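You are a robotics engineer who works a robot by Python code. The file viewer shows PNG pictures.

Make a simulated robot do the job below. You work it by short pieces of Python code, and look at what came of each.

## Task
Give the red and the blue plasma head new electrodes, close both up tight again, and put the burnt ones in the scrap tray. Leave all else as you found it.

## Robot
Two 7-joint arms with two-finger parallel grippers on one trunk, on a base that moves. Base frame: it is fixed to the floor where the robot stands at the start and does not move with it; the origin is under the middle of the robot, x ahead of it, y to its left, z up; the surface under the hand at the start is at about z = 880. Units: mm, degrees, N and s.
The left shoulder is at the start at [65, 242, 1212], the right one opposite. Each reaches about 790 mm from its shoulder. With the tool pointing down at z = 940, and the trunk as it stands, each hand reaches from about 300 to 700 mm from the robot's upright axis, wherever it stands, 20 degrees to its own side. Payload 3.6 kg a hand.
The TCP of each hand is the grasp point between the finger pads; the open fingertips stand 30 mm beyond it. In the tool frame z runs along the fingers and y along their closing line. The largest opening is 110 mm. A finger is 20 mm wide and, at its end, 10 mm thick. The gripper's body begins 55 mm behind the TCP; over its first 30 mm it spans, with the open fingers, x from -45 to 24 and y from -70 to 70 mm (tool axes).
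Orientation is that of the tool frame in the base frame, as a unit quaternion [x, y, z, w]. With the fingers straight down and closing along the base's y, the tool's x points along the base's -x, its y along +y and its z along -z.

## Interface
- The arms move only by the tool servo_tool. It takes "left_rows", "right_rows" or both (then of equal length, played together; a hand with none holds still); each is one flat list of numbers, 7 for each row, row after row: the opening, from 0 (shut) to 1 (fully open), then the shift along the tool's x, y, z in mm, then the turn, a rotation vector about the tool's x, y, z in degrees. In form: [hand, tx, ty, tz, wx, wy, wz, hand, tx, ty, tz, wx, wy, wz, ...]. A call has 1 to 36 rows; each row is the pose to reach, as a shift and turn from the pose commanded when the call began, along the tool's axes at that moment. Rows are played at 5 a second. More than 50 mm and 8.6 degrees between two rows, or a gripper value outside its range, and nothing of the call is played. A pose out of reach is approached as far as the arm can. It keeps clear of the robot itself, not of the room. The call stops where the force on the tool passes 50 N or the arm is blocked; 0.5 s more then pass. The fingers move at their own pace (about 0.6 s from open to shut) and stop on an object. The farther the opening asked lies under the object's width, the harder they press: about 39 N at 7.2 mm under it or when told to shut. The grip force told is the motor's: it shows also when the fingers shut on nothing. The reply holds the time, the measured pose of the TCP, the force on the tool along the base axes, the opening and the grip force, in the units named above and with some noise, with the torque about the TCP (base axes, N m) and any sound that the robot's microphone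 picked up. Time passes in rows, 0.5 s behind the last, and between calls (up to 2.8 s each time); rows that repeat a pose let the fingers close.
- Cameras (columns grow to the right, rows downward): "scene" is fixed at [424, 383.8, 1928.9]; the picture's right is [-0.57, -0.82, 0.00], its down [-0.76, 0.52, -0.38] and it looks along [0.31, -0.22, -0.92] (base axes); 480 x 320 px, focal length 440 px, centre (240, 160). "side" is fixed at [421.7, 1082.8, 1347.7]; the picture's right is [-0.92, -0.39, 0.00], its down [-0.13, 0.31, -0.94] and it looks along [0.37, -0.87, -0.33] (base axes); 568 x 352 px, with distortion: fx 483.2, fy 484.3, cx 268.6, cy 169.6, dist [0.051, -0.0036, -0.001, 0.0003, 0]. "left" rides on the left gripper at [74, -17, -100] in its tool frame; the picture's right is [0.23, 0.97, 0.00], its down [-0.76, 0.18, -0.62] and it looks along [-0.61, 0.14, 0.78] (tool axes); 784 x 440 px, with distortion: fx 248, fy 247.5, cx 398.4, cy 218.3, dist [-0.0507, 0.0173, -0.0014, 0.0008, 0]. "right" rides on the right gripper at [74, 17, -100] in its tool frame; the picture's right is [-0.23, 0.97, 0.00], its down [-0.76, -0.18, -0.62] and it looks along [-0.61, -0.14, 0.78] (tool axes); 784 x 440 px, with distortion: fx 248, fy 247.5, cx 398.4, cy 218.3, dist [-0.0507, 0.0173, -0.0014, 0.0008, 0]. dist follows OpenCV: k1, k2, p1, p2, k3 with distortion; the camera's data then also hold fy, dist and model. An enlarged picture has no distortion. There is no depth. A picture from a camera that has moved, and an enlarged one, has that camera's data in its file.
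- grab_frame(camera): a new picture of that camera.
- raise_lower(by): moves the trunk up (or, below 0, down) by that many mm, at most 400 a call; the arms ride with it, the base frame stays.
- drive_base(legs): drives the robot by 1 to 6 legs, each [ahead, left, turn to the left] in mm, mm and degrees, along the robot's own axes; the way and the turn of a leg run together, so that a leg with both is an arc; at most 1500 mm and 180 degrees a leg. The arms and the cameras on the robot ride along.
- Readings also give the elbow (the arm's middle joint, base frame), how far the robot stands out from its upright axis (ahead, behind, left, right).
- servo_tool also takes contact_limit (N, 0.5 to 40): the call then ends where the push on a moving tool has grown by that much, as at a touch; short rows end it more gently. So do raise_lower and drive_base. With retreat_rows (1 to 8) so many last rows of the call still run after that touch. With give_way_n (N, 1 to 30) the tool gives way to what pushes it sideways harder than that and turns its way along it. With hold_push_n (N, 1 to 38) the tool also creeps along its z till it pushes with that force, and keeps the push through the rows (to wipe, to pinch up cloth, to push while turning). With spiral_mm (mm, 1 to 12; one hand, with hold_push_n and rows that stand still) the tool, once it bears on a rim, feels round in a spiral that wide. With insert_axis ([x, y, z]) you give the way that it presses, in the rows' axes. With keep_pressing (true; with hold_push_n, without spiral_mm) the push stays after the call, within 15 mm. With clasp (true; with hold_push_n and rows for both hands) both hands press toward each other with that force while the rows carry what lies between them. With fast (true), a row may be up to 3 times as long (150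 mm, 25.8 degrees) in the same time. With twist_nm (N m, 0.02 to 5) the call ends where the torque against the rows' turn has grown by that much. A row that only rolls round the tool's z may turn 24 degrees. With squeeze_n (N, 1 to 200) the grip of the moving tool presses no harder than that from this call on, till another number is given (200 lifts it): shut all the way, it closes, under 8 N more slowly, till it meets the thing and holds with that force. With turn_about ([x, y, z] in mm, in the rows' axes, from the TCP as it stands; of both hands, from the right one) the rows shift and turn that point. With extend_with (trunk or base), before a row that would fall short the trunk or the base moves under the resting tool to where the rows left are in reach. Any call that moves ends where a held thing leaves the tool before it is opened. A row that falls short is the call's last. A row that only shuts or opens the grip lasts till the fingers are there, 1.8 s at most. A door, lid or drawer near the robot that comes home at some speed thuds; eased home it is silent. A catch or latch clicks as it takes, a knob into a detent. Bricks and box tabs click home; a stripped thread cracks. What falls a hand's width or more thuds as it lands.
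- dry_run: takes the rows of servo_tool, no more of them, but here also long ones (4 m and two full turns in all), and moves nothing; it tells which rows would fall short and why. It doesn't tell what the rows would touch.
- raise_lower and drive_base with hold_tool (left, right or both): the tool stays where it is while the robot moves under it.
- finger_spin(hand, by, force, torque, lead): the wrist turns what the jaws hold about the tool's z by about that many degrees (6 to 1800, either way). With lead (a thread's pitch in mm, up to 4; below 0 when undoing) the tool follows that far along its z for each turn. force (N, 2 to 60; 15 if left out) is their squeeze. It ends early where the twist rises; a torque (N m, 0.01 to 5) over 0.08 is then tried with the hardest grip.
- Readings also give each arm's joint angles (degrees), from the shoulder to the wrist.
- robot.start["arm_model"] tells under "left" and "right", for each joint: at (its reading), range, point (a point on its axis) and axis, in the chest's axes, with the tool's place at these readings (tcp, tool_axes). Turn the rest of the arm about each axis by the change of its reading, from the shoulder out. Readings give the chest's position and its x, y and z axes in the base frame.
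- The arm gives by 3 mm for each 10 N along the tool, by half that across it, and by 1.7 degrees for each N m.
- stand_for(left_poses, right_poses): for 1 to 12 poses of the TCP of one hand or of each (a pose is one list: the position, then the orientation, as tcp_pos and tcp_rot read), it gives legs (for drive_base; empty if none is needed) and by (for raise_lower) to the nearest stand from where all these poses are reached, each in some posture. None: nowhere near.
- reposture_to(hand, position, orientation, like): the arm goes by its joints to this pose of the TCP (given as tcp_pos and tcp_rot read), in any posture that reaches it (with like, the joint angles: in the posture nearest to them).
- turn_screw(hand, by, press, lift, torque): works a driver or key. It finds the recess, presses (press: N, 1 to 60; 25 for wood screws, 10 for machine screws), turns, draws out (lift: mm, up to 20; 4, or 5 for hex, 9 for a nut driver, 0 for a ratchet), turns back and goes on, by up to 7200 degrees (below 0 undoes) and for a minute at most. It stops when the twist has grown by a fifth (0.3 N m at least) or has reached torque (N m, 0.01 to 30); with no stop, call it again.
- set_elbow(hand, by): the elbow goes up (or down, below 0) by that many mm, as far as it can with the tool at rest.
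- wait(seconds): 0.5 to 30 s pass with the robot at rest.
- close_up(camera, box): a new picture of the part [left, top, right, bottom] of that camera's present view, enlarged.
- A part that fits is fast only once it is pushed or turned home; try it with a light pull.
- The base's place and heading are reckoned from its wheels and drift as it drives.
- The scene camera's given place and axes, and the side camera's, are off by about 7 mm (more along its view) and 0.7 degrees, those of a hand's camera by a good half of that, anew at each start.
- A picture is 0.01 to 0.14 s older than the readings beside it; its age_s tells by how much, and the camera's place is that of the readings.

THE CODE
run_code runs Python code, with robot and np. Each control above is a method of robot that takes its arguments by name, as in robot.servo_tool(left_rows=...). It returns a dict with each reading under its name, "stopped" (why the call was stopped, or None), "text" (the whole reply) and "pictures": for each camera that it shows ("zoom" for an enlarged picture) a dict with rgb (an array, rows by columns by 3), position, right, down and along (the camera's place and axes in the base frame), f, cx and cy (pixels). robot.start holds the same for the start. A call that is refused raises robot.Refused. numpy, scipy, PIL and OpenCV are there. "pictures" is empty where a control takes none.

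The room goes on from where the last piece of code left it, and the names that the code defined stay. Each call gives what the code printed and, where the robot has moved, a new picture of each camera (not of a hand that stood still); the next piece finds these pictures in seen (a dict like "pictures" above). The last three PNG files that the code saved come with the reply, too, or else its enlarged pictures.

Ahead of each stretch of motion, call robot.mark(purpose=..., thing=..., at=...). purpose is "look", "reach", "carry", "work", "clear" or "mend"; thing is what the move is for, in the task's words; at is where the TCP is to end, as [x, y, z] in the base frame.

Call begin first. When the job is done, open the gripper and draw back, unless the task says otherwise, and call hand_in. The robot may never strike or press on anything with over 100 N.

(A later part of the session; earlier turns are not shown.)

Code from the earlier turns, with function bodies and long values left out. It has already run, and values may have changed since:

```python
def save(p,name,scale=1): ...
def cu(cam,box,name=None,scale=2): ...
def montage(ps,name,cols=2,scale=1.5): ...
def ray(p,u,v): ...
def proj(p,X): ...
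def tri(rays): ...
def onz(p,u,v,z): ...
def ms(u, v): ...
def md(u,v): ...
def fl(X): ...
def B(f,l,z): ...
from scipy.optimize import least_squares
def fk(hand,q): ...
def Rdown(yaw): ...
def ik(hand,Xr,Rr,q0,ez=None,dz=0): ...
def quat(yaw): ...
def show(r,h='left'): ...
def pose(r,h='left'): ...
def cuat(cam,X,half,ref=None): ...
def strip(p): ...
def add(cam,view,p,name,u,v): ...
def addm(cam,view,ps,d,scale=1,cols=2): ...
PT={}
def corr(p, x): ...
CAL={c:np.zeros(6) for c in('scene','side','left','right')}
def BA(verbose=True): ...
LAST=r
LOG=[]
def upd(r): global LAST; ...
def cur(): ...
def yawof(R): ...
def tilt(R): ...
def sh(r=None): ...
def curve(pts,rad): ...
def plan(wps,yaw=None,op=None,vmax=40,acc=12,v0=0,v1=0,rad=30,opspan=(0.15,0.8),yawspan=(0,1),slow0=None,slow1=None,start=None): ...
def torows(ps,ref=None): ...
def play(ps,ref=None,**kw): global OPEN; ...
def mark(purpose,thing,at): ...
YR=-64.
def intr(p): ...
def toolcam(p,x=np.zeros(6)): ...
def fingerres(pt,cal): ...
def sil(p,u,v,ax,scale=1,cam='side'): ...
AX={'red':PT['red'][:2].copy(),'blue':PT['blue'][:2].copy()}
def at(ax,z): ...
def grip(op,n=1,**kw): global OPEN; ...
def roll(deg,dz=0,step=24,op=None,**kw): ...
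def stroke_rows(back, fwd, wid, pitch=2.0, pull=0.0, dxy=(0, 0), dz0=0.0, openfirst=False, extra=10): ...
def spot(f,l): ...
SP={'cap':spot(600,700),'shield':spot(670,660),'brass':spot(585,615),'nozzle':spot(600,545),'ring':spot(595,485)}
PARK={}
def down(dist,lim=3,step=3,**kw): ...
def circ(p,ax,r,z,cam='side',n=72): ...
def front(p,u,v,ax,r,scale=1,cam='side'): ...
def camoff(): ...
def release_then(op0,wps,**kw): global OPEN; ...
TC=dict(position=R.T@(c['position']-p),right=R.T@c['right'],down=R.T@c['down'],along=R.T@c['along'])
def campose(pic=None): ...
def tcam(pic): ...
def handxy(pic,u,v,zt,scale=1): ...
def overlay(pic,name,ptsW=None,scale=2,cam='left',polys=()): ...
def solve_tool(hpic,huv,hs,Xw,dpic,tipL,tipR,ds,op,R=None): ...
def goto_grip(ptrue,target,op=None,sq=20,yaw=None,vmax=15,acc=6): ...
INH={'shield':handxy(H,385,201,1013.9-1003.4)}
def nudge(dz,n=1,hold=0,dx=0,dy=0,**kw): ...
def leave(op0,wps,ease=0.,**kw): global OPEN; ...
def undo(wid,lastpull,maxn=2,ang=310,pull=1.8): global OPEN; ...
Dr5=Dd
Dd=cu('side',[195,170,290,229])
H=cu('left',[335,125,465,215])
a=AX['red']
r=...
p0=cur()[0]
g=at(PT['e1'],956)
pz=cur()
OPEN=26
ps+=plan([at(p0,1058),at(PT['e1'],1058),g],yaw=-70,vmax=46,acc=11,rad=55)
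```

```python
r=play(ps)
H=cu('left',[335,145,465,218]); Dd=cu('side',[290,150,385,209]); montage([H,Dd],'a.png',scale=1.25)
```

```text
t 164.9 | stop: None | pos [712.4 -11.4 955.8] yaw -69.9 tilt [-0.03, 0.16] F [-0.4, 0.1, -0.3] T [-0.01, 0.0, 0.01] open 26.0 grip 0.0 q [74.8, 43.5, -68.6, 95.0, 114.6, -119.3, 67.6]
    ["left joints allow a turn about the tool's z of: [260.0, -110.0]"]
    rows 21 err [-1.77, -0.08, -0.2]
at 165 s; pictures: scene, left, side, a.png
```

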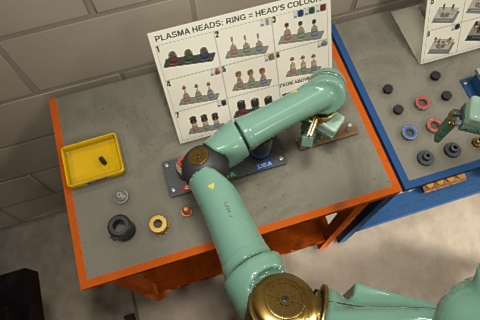

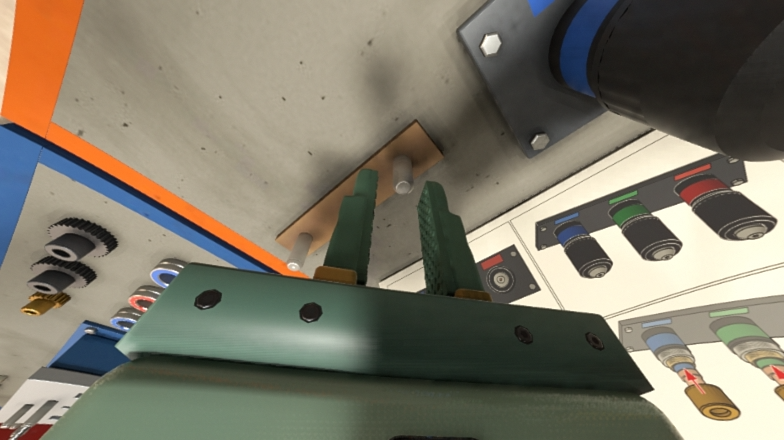

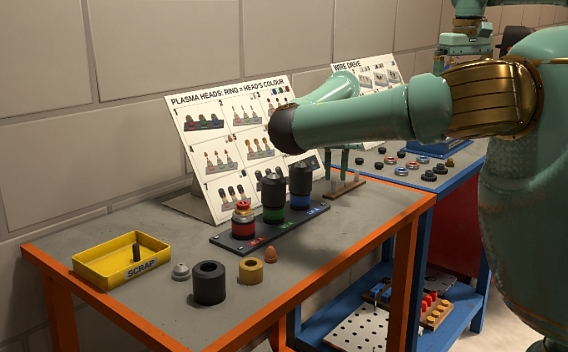

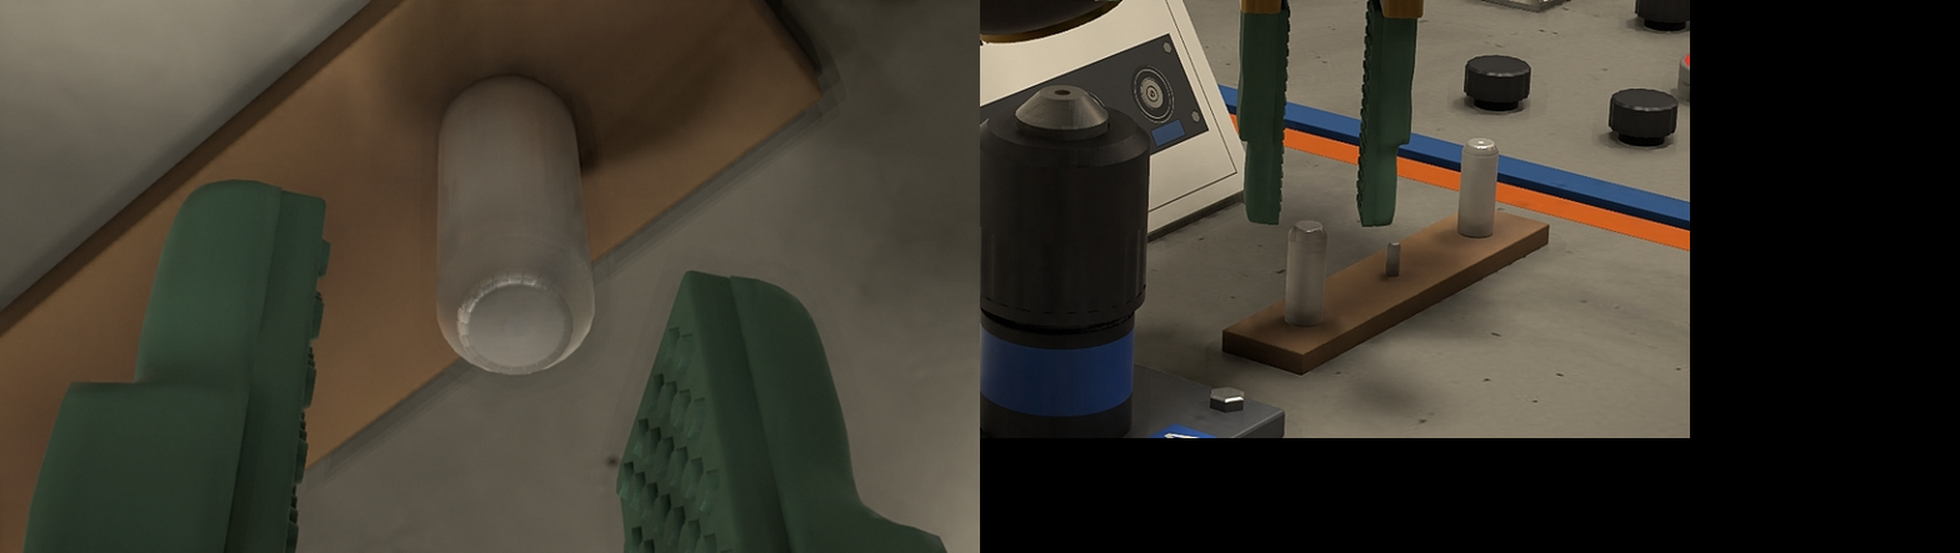

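```python
pt_,e=solve_tool(H,(518,325),1.25,PT['e1'],Dd,(1277-980,224),(1366-980,225),1.25,26); print(pt_,e, cur()[1].T@(PT['e1']-pt_))
assert np.linalg.norm(pt_-cur()[0])<4
g=at(PT['e1'],938)
r=goto_grip(pt_,g,op=22,sq=25)
H=cu('left',[335,160,465,233]); Dd=cu('side',[290,150,385,209]); montage([H,Dd],'a.png',scale=1)
```

```text
[711.  -12.2 954.7] [ 0.8  0.5  1.4 -0.6 -3.1 -0. ] [-0.4  3.3 28.4]
t 167.0 | stop: None | pos [715.   -9.5 938.2] yaw -70.3 tilt [0.25, -0.04] F [-1.9, 1.5, 2.4] T [0.03, 0.04, -0.02] open 11.9 grip 23.5 q [72.5, 43.4, -68.2, 94.0, 111.5, -117.1, 64.9]
    ["left joints allow a turn about the tool's z of: [250.0, -110.0]"]
    rows 6 err [0.83, 1.82, 0.2]
at 167 s; pictures: scene, left, side, a.png
```

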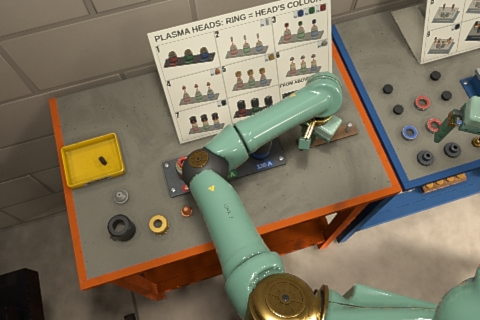

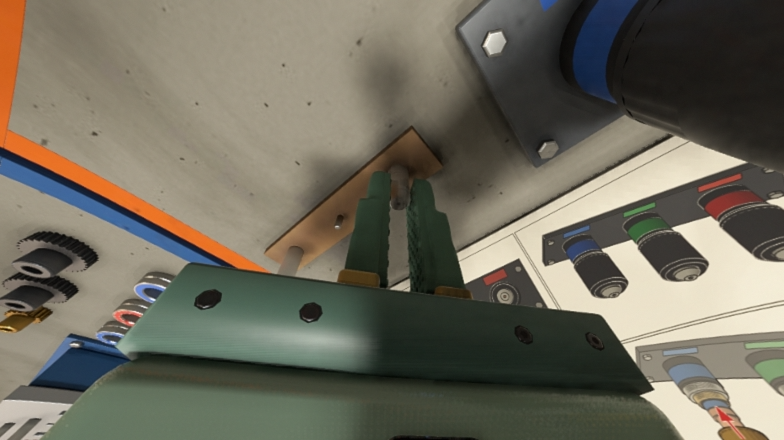

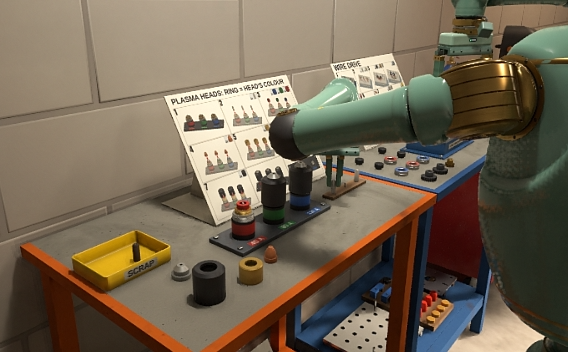

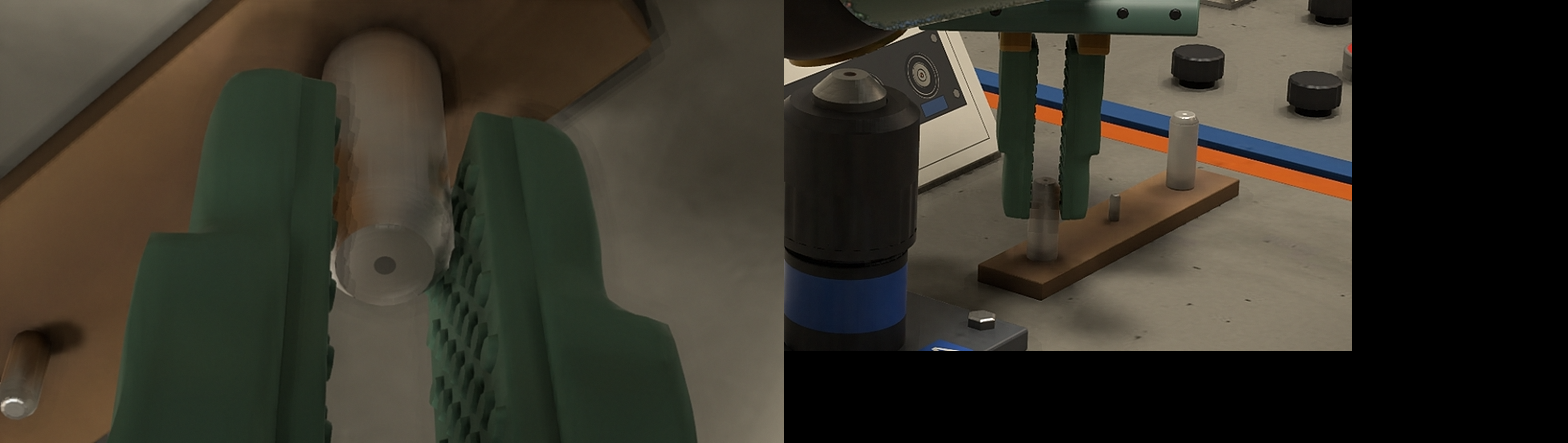

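```python
print(handxy(H,385,265,938-926.3))
p0=cur()[0]; g=at(AX['red'],1019)
mark('carry','new electrode',at(AX['red'],992))
ps=plan([at(p0,1070),at(AX['red'],1070),g],yaw=YR,vmax=44,acc=10,rad=45,slow0=(10,6),yawspan=(0.2,0.9))
r=play(ps)
H=cu('left',[335,125,465,215]); Dd=cu('side',[195,170,290,229]); save(H,'a.png',1.5); save(Dd,'b.png',2.5)
```

```text
[-0.8  0.1 11.7]
t 170.5 | stop: None | pos [ 818.4  288.7 1017.2] yaw -64.0 tilt [-0.1, 0.06] F [-0.2, 0.3, -0.9] T [-0.01, 0.0, -0.01] open 11.9 grip 23.5 q [77.5, 95.9, -71.0, 108.4, 125.9, -107.5, 32.7]
    ["left joints allow a turn about the tool's z of: [200.0, -140.0]"]
    rows 16 err [-0.2, 1.0, -1.8]
at 171 s; pictures: scene, left, side, a.png, b.png
```

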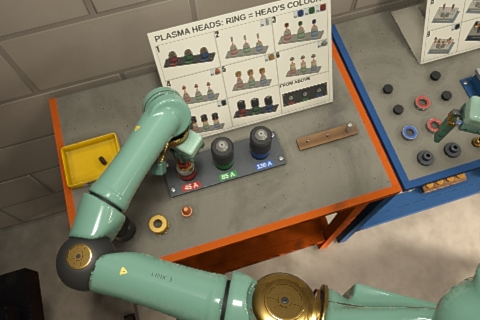

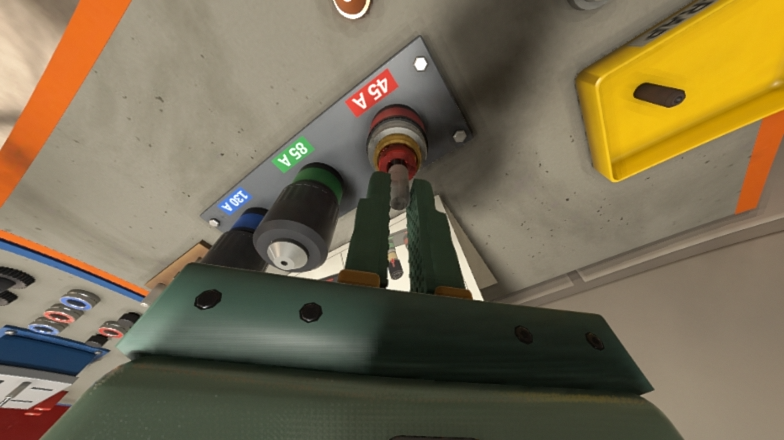

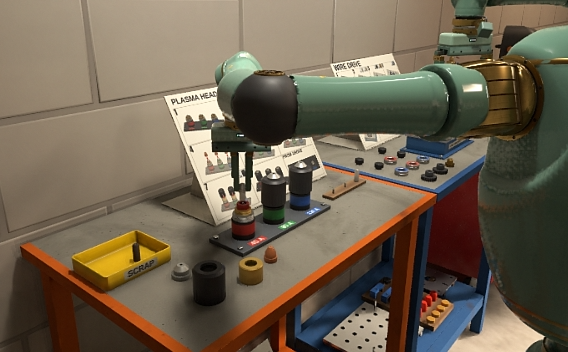

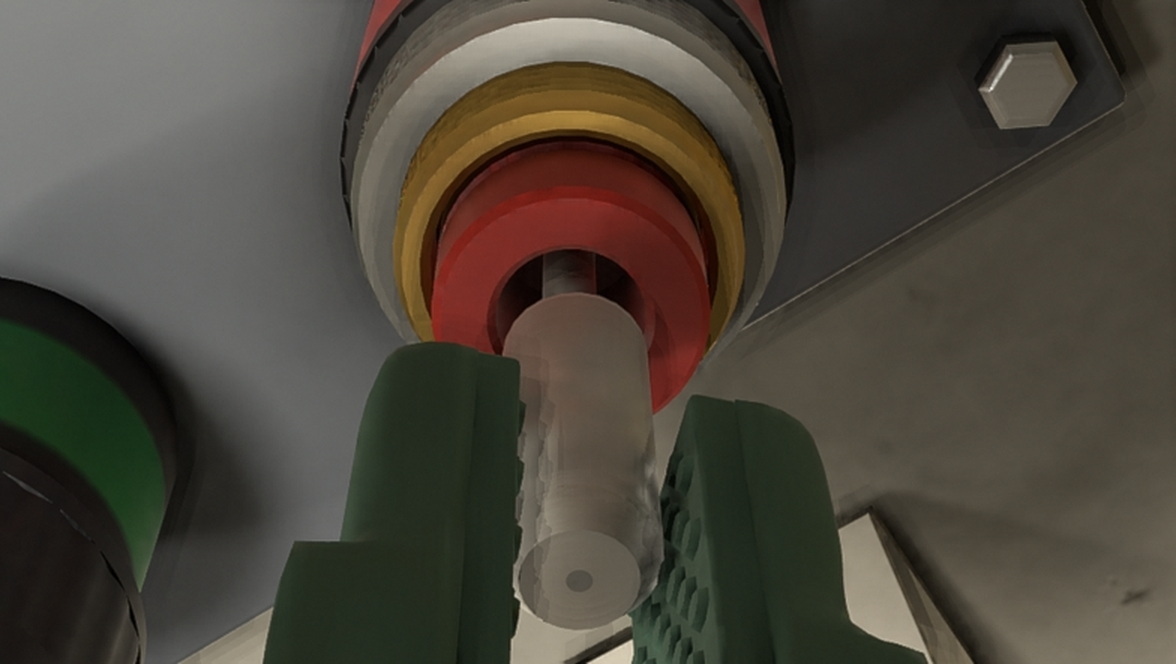

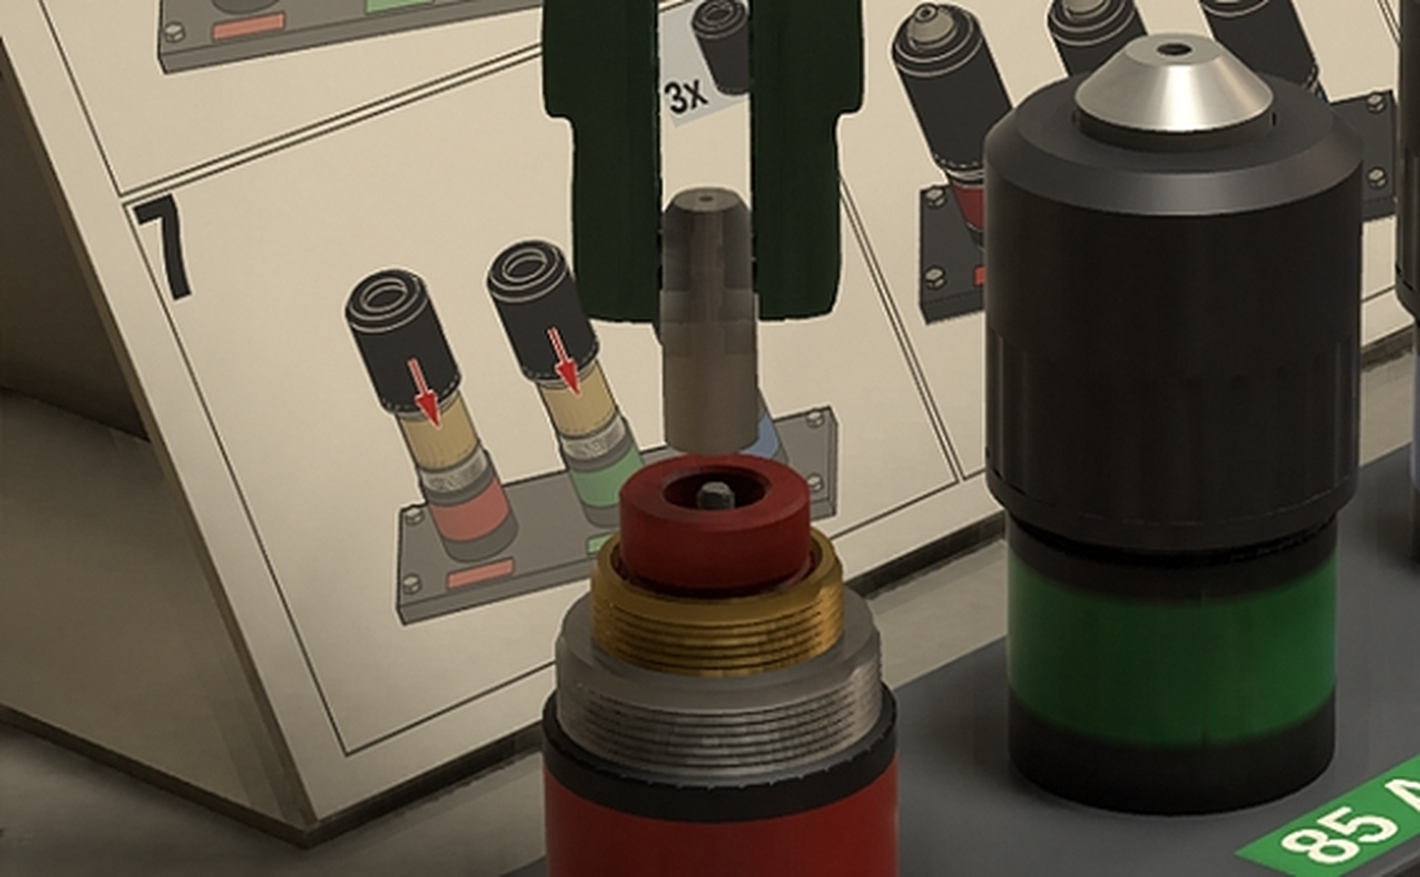

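```python
from scipy.ndimage import map_coordinates, gaussian_filter
def arcpts(pic,c,r,zt,a0=-70,a1=70,w=1.0,n=41):
    """edge points near a circle (tool frame, centre c, radius r, depth zt), back-projected on that plane"""
    cam=tcam(pic); im=np.stack([gaussian_filter(pic['rgb'][...,k].astype(float),0.8) for k in range(3)],-1); out=[]
    for a in np.radians(np.linspace(a0,a1,n)):
        rs=np.linspace(r-w,r+w,41); X=np.stack([c[0]+rs*np.cos(a),c[1]+rs*np.sin(a),0*rs+zt],1); uv=np.array([proj(cam,x) for x in X])
        if uv.min()<1 or uv[:,0].max()>im.shape[1]-2 or uv[:,1].max()>im.shape[0]-2: continue
        v=np.stack([map_coordinates(im[...,k],[uv[:,1],uv[:,0]],order=1) for k in range(3)],1); g=np.linalg.norm(v[2:]-v[:-2],axis=1); out.append(X[1+np.argmax(g),:2])
    return np.array(out)
def arcfit(pic,c,r,zt,fixr=False,**kw):
    c=np.array(c,float); rr=r
    for it in range(2):
        Q=arcpts(pic,c,rr,zt,**kw)
        s=least_squares(lambda x:np.linalg.norm(Q-x[:2],axis=1)-(r if fixr else x[2]),[*c,rr],loss='soft_l1',f_scale=0.05); c=s.x[:2]; rr=r if fixr else s.x[2]; kw['w']=0.5
    return np.round([*c,rr,np.median(np.abs(s.fun))],2).tolist()
a=AX['red']
print('el top',sil(Dd,706,198,a,2.5),'bottom',front(Dd,712,452,a,6.3,2.5),sil(Dd,712,438,a,2.5),'pin',sil(Dd,715,487,a,2.5),'tips',front(Dd,700,321,a,9.6,2.5))
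zt=front(Dd,700,321,a,9.6,2.5)+24; print('true tcp z',zt)
print('el top',handxy(H,579,580,zt-1005.5,1.5),'el bottom front',handxy(H,577,292,zt-972,1.5))
for nm,uv,z in [('bore',(570,249),967),('sock in',(571,130),957),('sock out',(570,111),957),('sock base',(570,62),946.2),('thr top',(568,18),946.2)]:
    q=handxy(H,*uv,zt-z,1.5); print(nm,q,arcfit(H,[0,q[1]],q[0],zt-z,w=0.8))
```

```text
el top [  -0.3 1008.6] bottom 974.8 [ -0.1 974.1] pin [  0.1 967. ] tips 994.9
true tcp z 1018.9
el top [-1.9  0.3 13.4] el bottom front [ 5.2 -1.1 46.9]
bore [ 6.7 -2.1 51.9] [0.2, -0.64, 6.72, 0.04]
sock in [13.5 -3.4 61.9] [0.9, -3.05, 13.29, 0.22]
sock out [15.2 -3.9 61.9] [-0.15, -3.9, 15.43, 0.33]
sock base [15.9 -4.  72.7] [-0.27, -3.99, 15.98, 0.28]
thr top [19.8 -5.  72.7] [-1.44, -5.07, 21.02, 0.28]
at 171 s; pictures: none, as the robot has not moved
```

```python
U=TC['position'][:2]/np.linalg.norm(TC['position'][:2]); A0=np.degrees(np.arctan2(U[1],U[0]))
def arc(pic,uv,scale,zt,r,half=70,**kw):
    q=handxy(pic,*uv,zt,scale); c=q[:2]-r*U
    return np.round(c,2).tolist(),arcfit(pic,c,r,zt,a0=A0-half,a1=A0+half,w=0.7,**kw)
print('el top',handxy(H,579,580,zt-1008.6,1.5))
print('el bottom',arc(H,(577,292),1.5,zt-974.8,6.3,half=60))
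for nm,uv,z,rr in [('bore',(570,249),967,6.9),('sock in',(571,130),957,13.8),('sock out',(570,111),957,15.8),('sock base',(570,62),946.2,16.5),('thr top',(568,18),946.2,20.7)]:
    print(nm,arc(H,uv,1.5,zt-z,rr))
```

```text
el top [ 0.3 -0.2 10.3]
el bottom ([0.38, 0.02], [0.26, -0.29, 6.36, 0.02])
bore ([0.01, -0.46], [0.11, -0.56, 6.82, 0.02])
sock in ([0.1, -0.21], [-0.25, -0.61, 14.21, 0.02])
sock out ([-0.15, -0.22], [-0.37, -0.55, 16.04, 0.04])
sock base ([-0.19, -0.14], [-0.64, -0.55, 16.99, 0.02])
thr top ([-0.31, -0.23], [-0.63, -0.54, 21.02, 0.02])
at 171 s; pictures: none, as the robot has not moved
```

```python
def insert(dx,dy,dist,lim=4,step=4,**kw):
    z0=cur()[0][2]; n=int(np.ceil(dist/step)); rows=[]
    for i in range(1,n+1): rows+=[OPEN/110,dx,dy,dist*i/n,0,0,0]
    r=upd(robot.servo_tool(left_rows=[float(x) for x in rows],contact_limit=lim,**kw)); sh(); print('    went',round(z0-cur()[0][2],1)); return r
mark('work','new electrode into the red plasma head',at(AX['red'],991))
r=insert(-0.3,-0.3,32,lim=5)
Dd=cu('side',[195,170,290,229]); save(Dd,'b.png',2)
```

```text
t 172.8 | stop: stopped in row 8 (left hand): the force on the tool changed by as much as was asked; the commanded pose now lies on the row's line, as far along as the tool got | pos [818.9 287.3 992.7] yaw -64.0 tilt [0.06, 0.1] F [0.4, -0.2, 2.4] T [-0.02, 0.0, 0.02] open 11.9 grip 22.9 q [75.1, 95.5, -73.6, 108.1, 121.3, -100.9, 29.7]
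    ["left joints allow a turn about the tool's z of: [200.0, -140.0]", "stopped in row 8 (left hand): the force on the tool changed by as much as was asked; the commanded pose now lies on the row's line, as far along as the tool got"]
    went 24.5
at 173 s; pictures: scene, left, side, b.png
```

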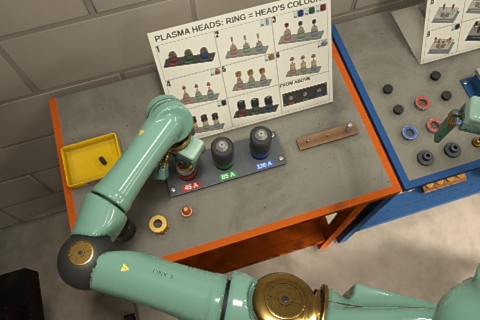

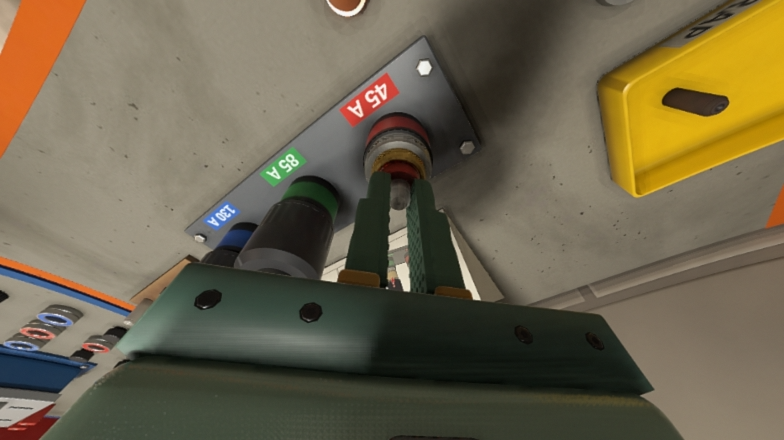

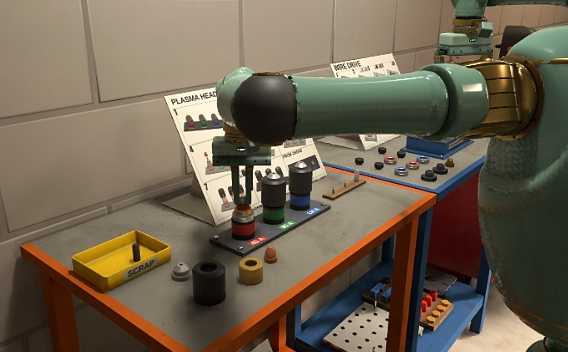

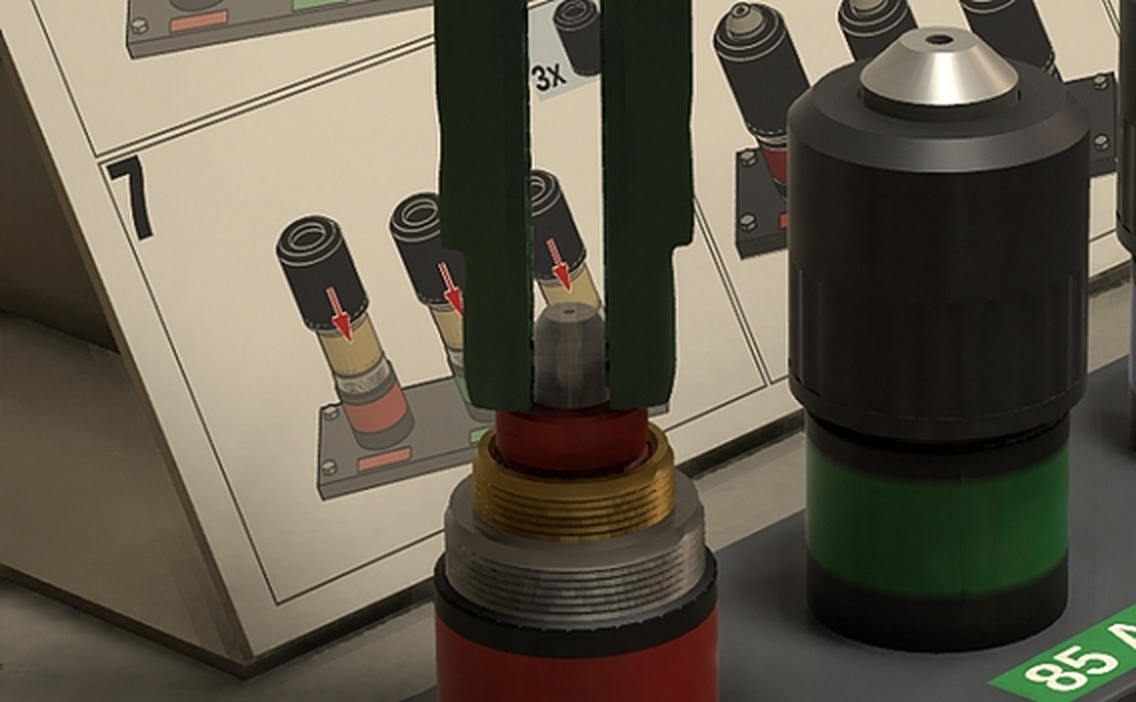

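```python
r=nudge(3,2,hold=1)
Da=cu('side',[195,170,290,229])
r=nudge(-5,2,hold=2)
Db=cu('side',[195,170,290,229])
def crop(p,box): return {'rgb':p['rgb'][box[1]:box[3],box[0]:box[2]]}
bx=(235,130,335,250)
montage([crop(x,bx) for x in (Dr5,Dd,Da,Db)],'a.png',cols=4,scale=4)
```

```text
t 173.4 | stop: None | pos [818.8 287.3 992.7] yaw -64.0 tilt [0.1, -0.06] F [0.4, -0.2, 6.3] T [0.0, -0.04, 0.03] open 12.1 grip 23.3 q [75.0, 95.7, -73.6, 108.3, 121.2, -100.7, 29.6]
    ["left joints allow a turn about the tool's z of: [200.0, -140.0]"]
t 174.3 | stop: None | pos [818.1 288.  995.2] yaw -64.0 tilt [0.0, 0.0] F [0.2, -0.2, -1.2] T [-0.01, 0.0, 0.0] open 12.1 grip 23.6 q [75.1, 95.6, -73.1, 108.2, 121.9, -101.6, 29.9]
    ["left joints allow a turn about the tool's z of: [200.0, -140.0]"]
    meanF tool [-0.37, 0.43, 0.41]
at 174 s; pictures: scene, side, a.png
```

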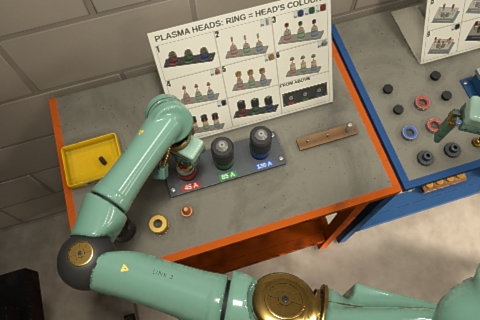

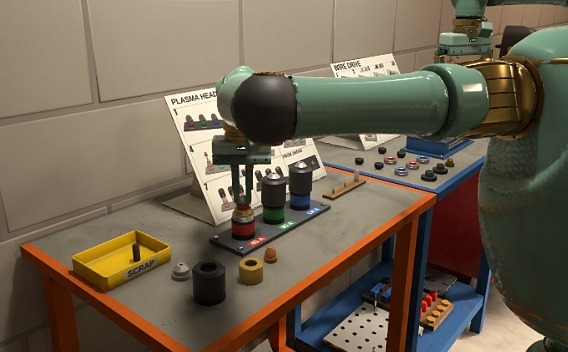

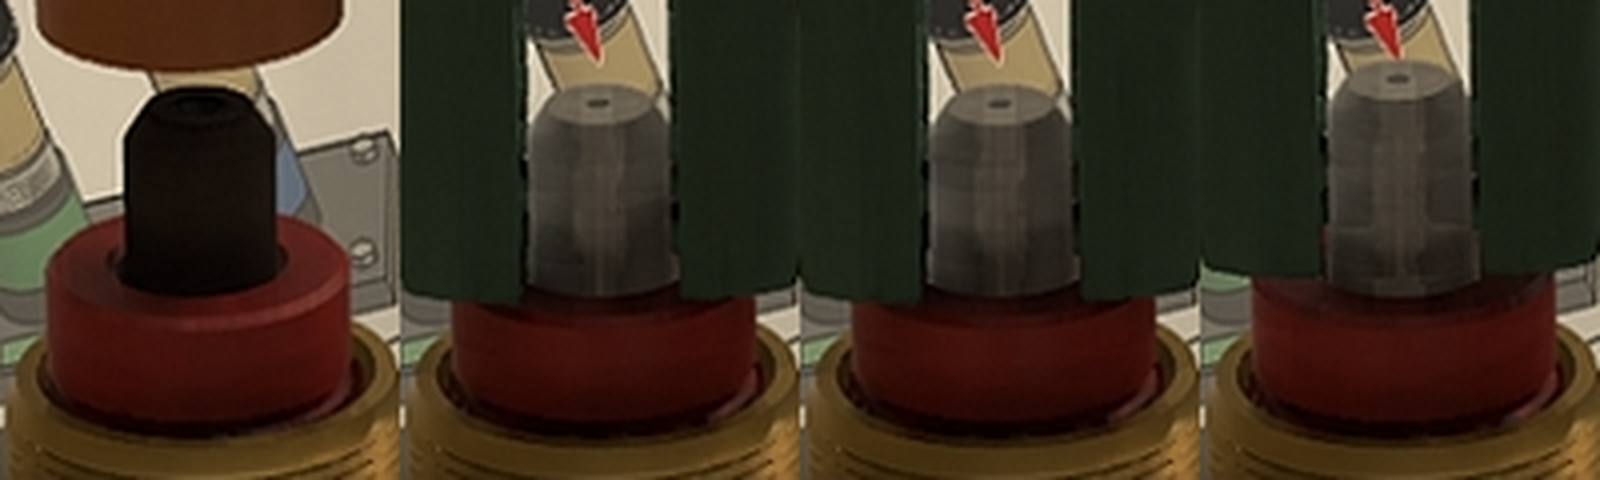

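```python
r=upd(robot.servo_tool(left_rows=[0,0,0,1.8,0,0,0, 24/110,0,0,1.8,0,0,0])); OPEN=24; sh()
Dc=cu('side',[195,170,290,229])
montage([crop(x,bx) for x in (Dr5,Da,Dc)],'a.png',cols=3,scale=4)
def vprof(p,u0,u1,v0,v1): return p['rgb'][v0:v1,u0:u1].astype(float).mean(1).round(0)
for x in (Dr5,Da,Dc): print(vprof(x,283,287,147,156)[:,0])
```

```text
t 175.1 | stop: None | pos [818.6 287.7 992.7] yaw -64.0 tilt [0.0, 0.0] F [-0.5, -0.1, -0.8] T [-0.02, 0.04, 0.02] open 23.5 grip 0.0 q [74.9, 95.5, -73.3, 108.2, 121.5, -101.1, 29.8]
    ["left joints allow a turn about the tool's z of: [200.0, -140.0]"]
[ 70. 138. 173. 169.  84.   7.  17.   3.   6.]
[160. 158. 161. 154. 117. 106. 110. 107.  74.]
[159. 159. 160. 160. 148. 124. 119. 124. 109.]
at 175 s; pictures: scene, left, side, a.png
```

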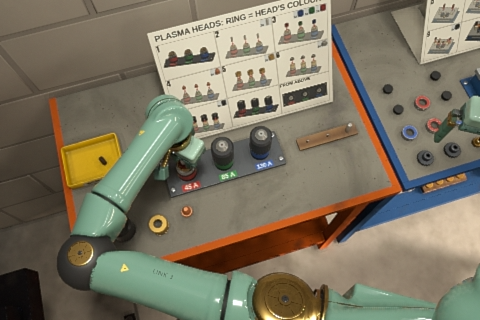

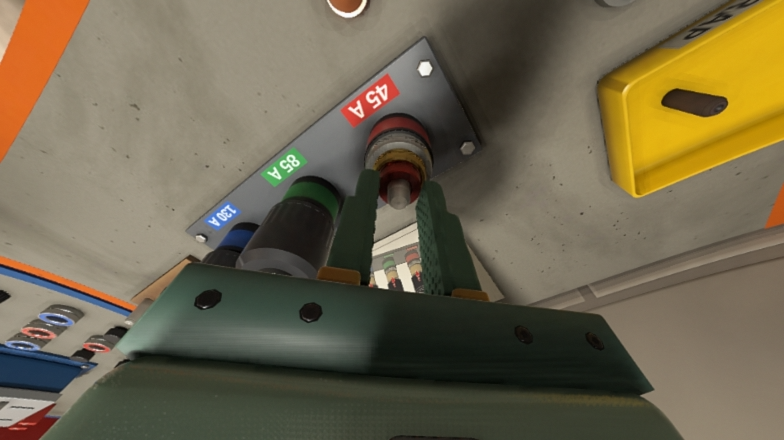

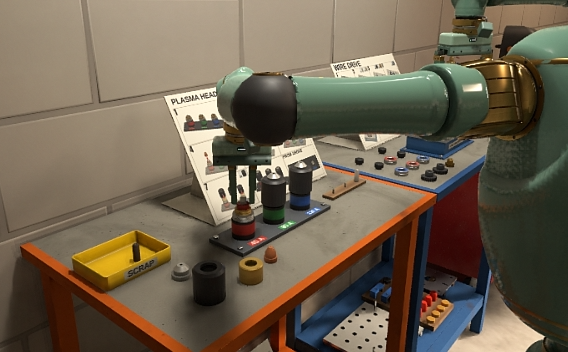

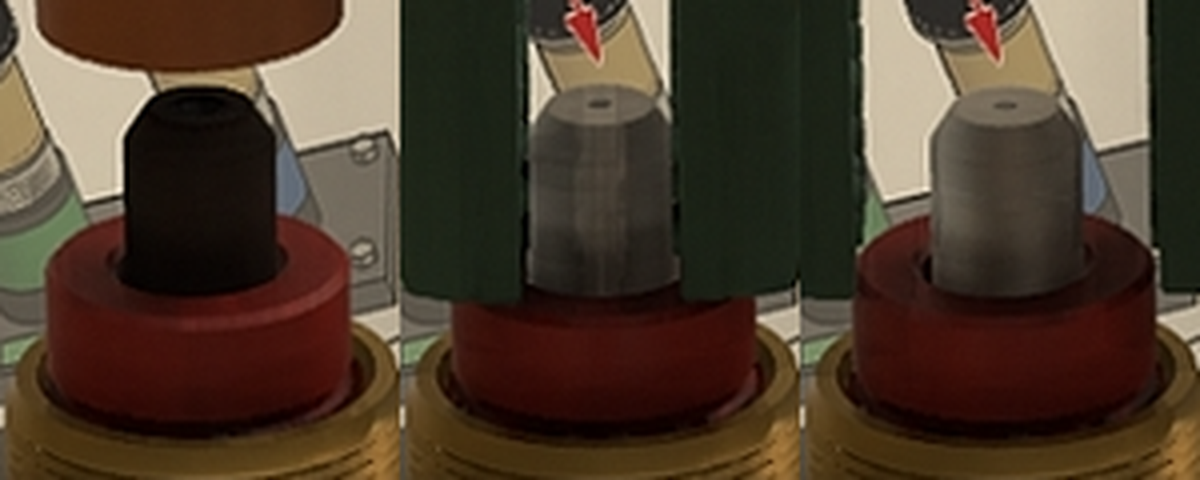

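```python
p0=cur()[0]; pk=PARK['nozzle'][0]; g=pk+[0,0,4]
mark('reach','nozzle of the red plasma head',pk)
r=play(plan([at(p0,1035),at(pk,1020),g],yaw=YR,op=36,acc=10,rad=25,opspan=(0.2,0.6)))
H=cu('left',[335,160,465,233]); Dd=cuat('side',at(pk,905),47); montage([H,Dd],'a.png',scale=1)
```

```text
t 177.4 | stop: None | pos [733.8 341.5 924.4] yaw -64.0 tilt [-0.32, -0.07] F [0.4, 0.8, -0.6] T [0.04, 0.0, -0.01] open 35.8 grip 0.2 q [77.6, 108.8, -94.5, 125.6, 104.2, -79.7, 26.3]
    ["left joints allow a turn about the tool's z of: [200.0, -140.0]"]
    rows 10 err [-1.0, -0.9, -0.1]
at 177 s; pictures: scene, left, side, a.png
```

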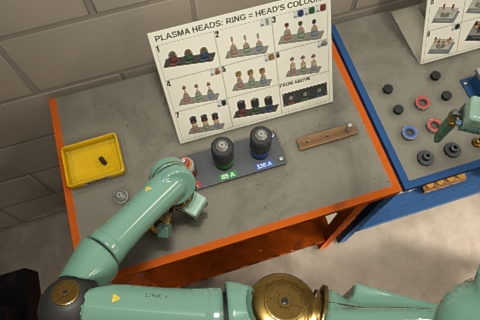

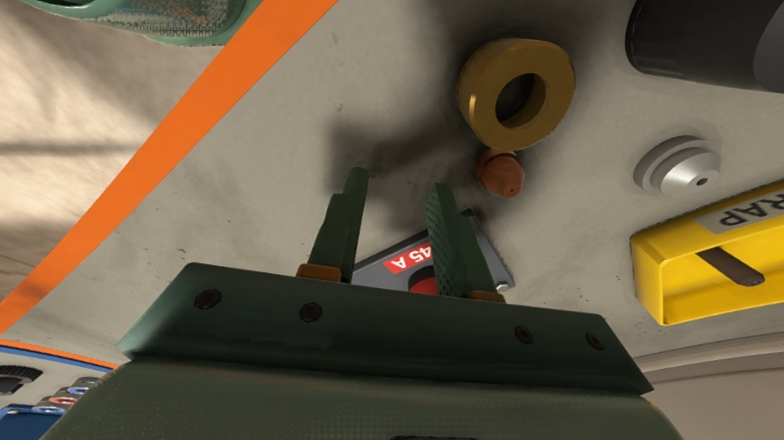

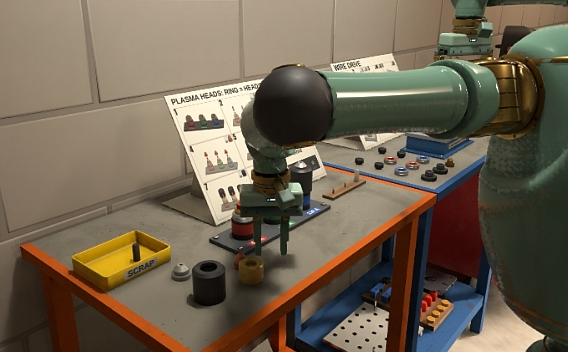

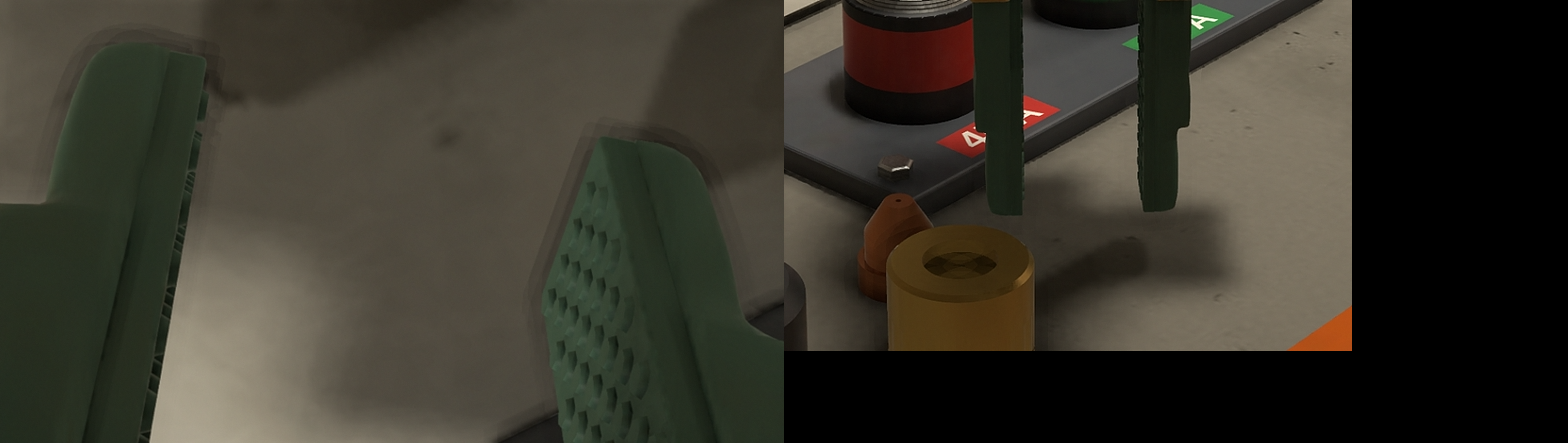

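```python
print(LAST['text'])
pp=pose(LOG[-2]); OPENs=OPEN; OPEN=24
ps=plan([at(pp[0],1035),at(pk,1020),g],yaw=YR,op=36,acc=10,rad=25,opspan=(0.2,0.6),start=pp); OPEN=OPENs
R=cur()[1]
for o,p,_ in ps: print(round(o,1),R.T@(p-pk))
H=cu('left',[440,95,570,205]); save(H,'a.png',1.3); Dd=cu('side',[200,235,295,294]); save(Dd,'b.png',2)
```

```text
t: 177.4
left_tcp_pos: [733.8, 341.5, 924.4]
left_tcp_rot: [0.53, 0.848, -0.002, -0.002]
left_contact_force: [0.4, 0.8, -0.6]
left_torque: [0.04, 0.0, -0.01]
left_opening: 35.8
left_grasp_force: 0.2
left_joint angles: [77.6, 108.8, -94.5, 125.6, 104.2, -79.7, 26.3]
left_elbow: [606.2, 575.4, 1232.0]
right_tcp_pos: [463.5, -166.5, 1164.0]
right_tcp_rot: [0.42, 0.908, 0.001, -0.001]
right_contact_force: [0.5, -0.2, -0.3]
right_torque: [-0.02, -0.01, -0.01]
right_opening: 109.7
right_grasp_force: 0.1
right_joint angles: [125.8, 16.9, -101.2, 88.5, -97.1, 107.6, -145.8]
right_elbow: [181.5, -236.2, 1349.7]
left joints allow a turn about the tool's z of: [200.0, -140.0]
trunk travel left (down, up): [-321.0, 443.0]
robot x, y, heading: [191.9, 218.0, -49.4]
stands out: [526.0, 282.0, 606.0, 371.0]
chest position: [224.9, 183.1, 1210.1]
chest axes: [[0.6437, -0.7544, -0.1289], [0.7607, 0.6491, -0.0002], [0.0838, -0.0979, 0.9917]]
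24.0 [-85.8  50.9 -77.9]
24.0 [-85.7  50.8 -91.8]
24.0 [ -76.8   45.4 -110.2]
27.9 [ -50.3   29.6 -108.5]
33.0 [ -18.9   10.8 -102.8]
36.0 [  0.   -0.4 -77. ]
36.0 [  0.1  -0.3 -45.7]
36.0 [  0.   -0.1 -23.2]
36.0 [ 0.  -0.1 -9.3]
36.0 [ 0. -0. -4.]
at 177 s; pictures: a.png, b.png
```

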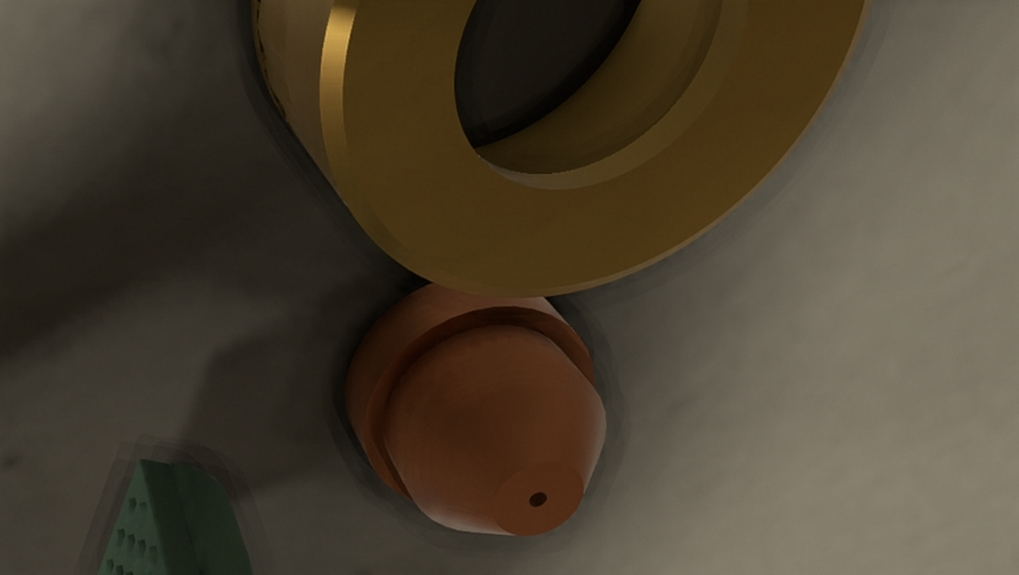

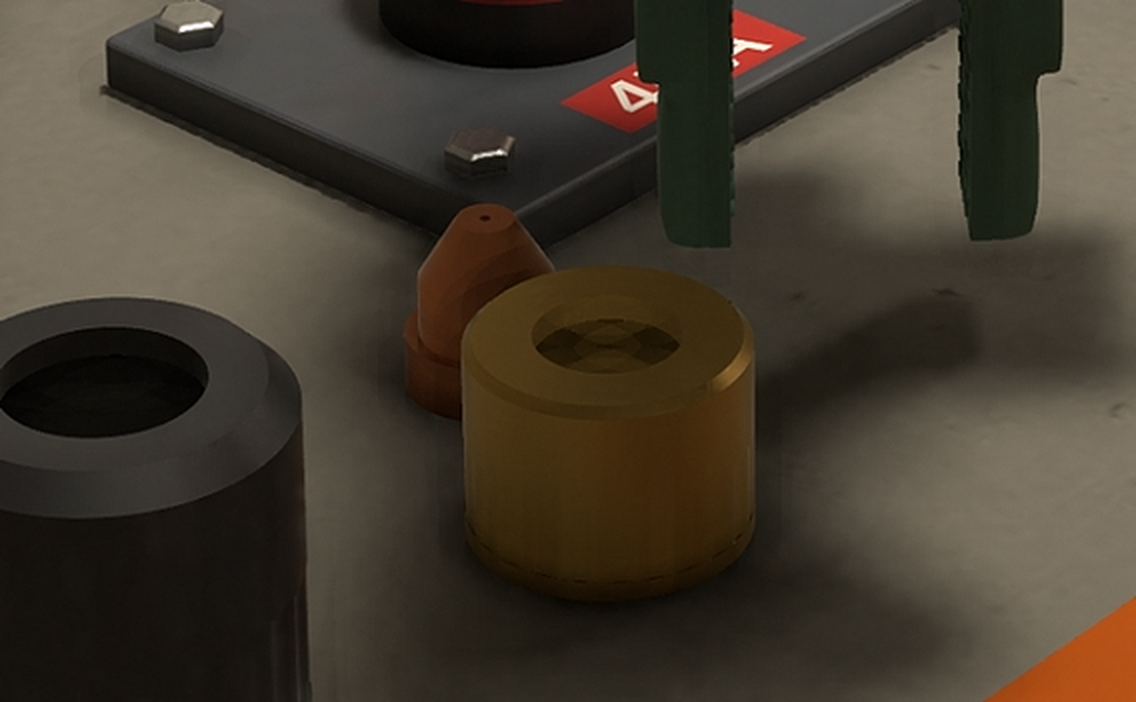

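```python
q=handxy(H,538,499,10.5,1.3); p,R=cur(); Nw=p+R@q; print(q,Nw,fl(Nw))
print('side',onz(corr(strip(Dd),CAL['side']),485/2,217/2,913.2), 'brass',onz(corr(strip(Dd),CAL['side']),607/2,333/2,918),PARK['brass'][0])
g=at(Nw,946)
mark('mend','nozzle of the red plasma head',at(Nw,921))
r=play(plan([at(p,958),at(Nw,958),g],yaw=YR,op=36,vmax=16,acc=5,rad=10))
H=cu('left',[335,145,465,218]); Dd=cu('side',[200,225,295,284]); montage([H,Dd],'a.png',scale=1.25)
```

```text
[21.  55.5 10.5] [774.5 384.7 913.6] [625.1 597.6 913.6]
side [775.8 386.6 913.2] brass [740.3 418.1 918. ] [742.5 414.  915. ]
t 179.6 | stop: None | pos [774.6 385.3 944.5] yaw -64.0 tilt [-0.13, 0.22] F [-0.3, -0.5, -0.4] T [0.02, -0.01, -0.01] open 35.8 grip 0.2 q [78.8, 112.6, -91.2, 116.7, 111.9, -83.5, 14.0]
    ["left joints allow a turn about the tool's z of: [190.0, -160.0]"]
    rows 9 err [0.12, 0.63, -1.5]
at 180 s; pictures: scene, left, side, a.png
```

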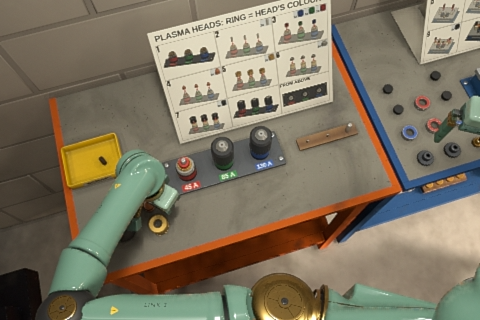

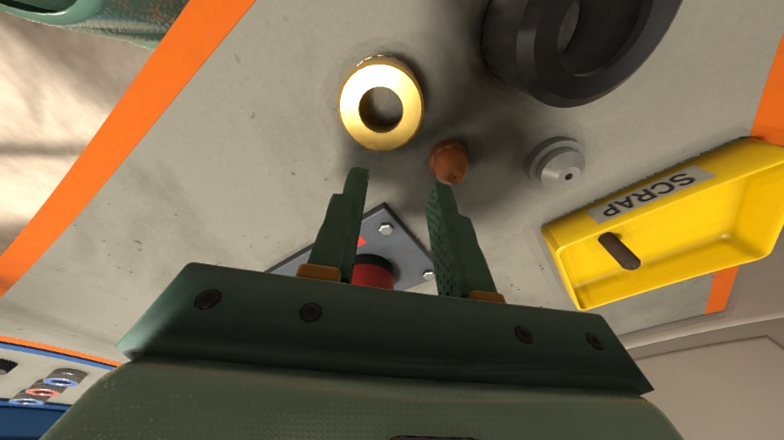

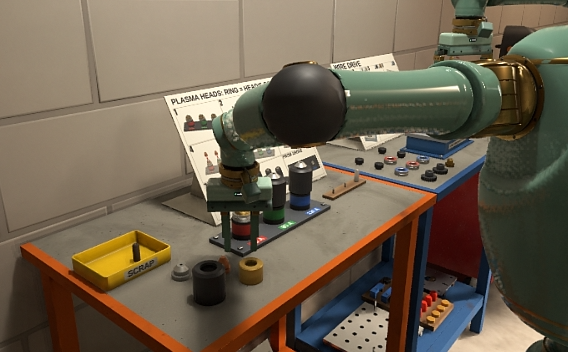

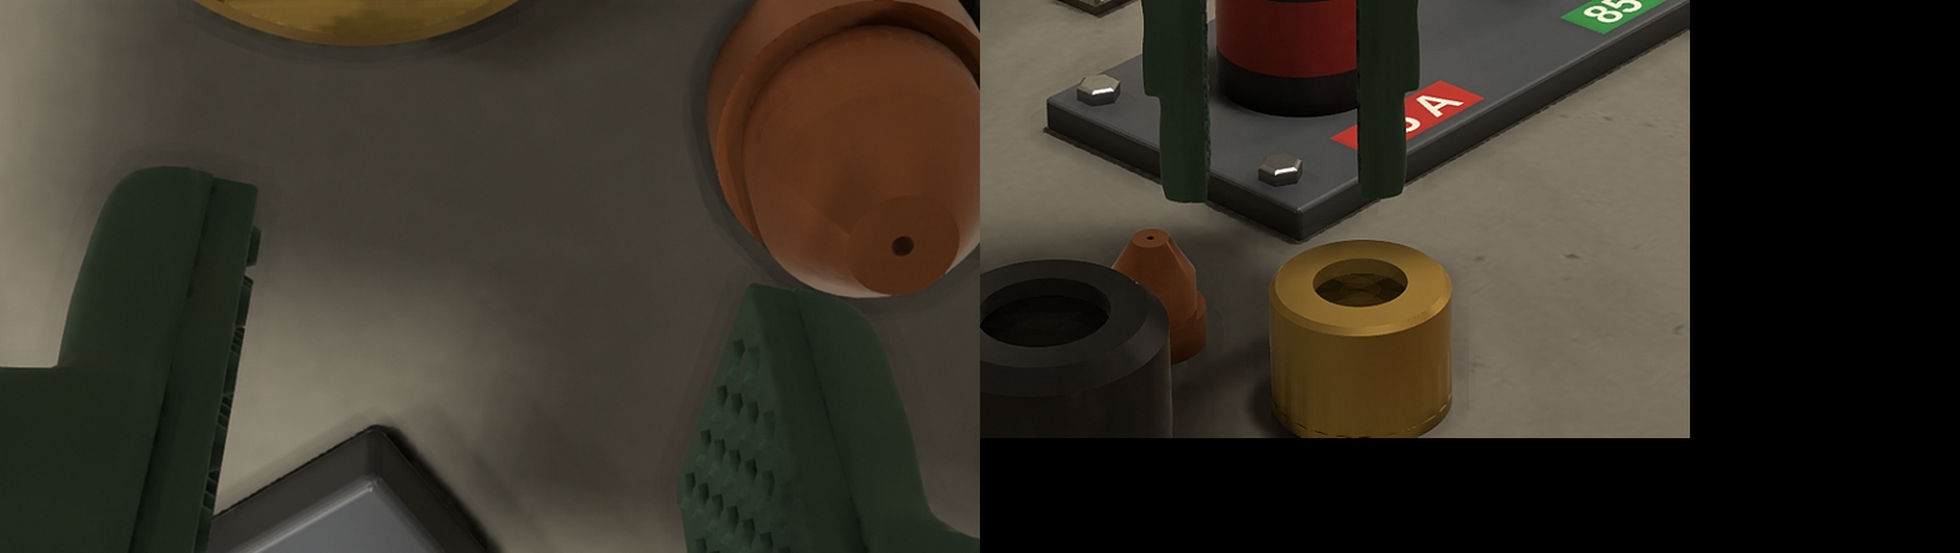

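```python
p,R=cur(); print(p+R@handxy(H,903,245,944.5-913.6,1.25), onz(corr(strip(Dd),CAL['side']),(1150-980)/1.25,238/1.25,913.2))
H0=cu('left',[400,120,530,200]); D0=cu('side',[180,235,275,294])
r=upd(robot.wait(seconds=1)); sh()
H1_=cu('left',[400,120,530,200]); D1_=cu('side',[180,235,275,294])
montage([H0,H1_,D0,D1_],'a.png',scale=1)
```

```text
[797.7 409.8 913.6] [799.3 411.4 913.2]
t 180.6 | stop: None | pos [774.5 385.2 944.7] yaw -64.0 tilt [-0.04, 0.16] F [-0.8, -0.4, -0.4] T [0.01, 0.02, 0.02] open 35.8 grip 0.1 q [78.8, 112.6, -91.2, 116.7, 111.9, -83.5, 14.1]
at 181 s; pictures: scene, side, a.png
```

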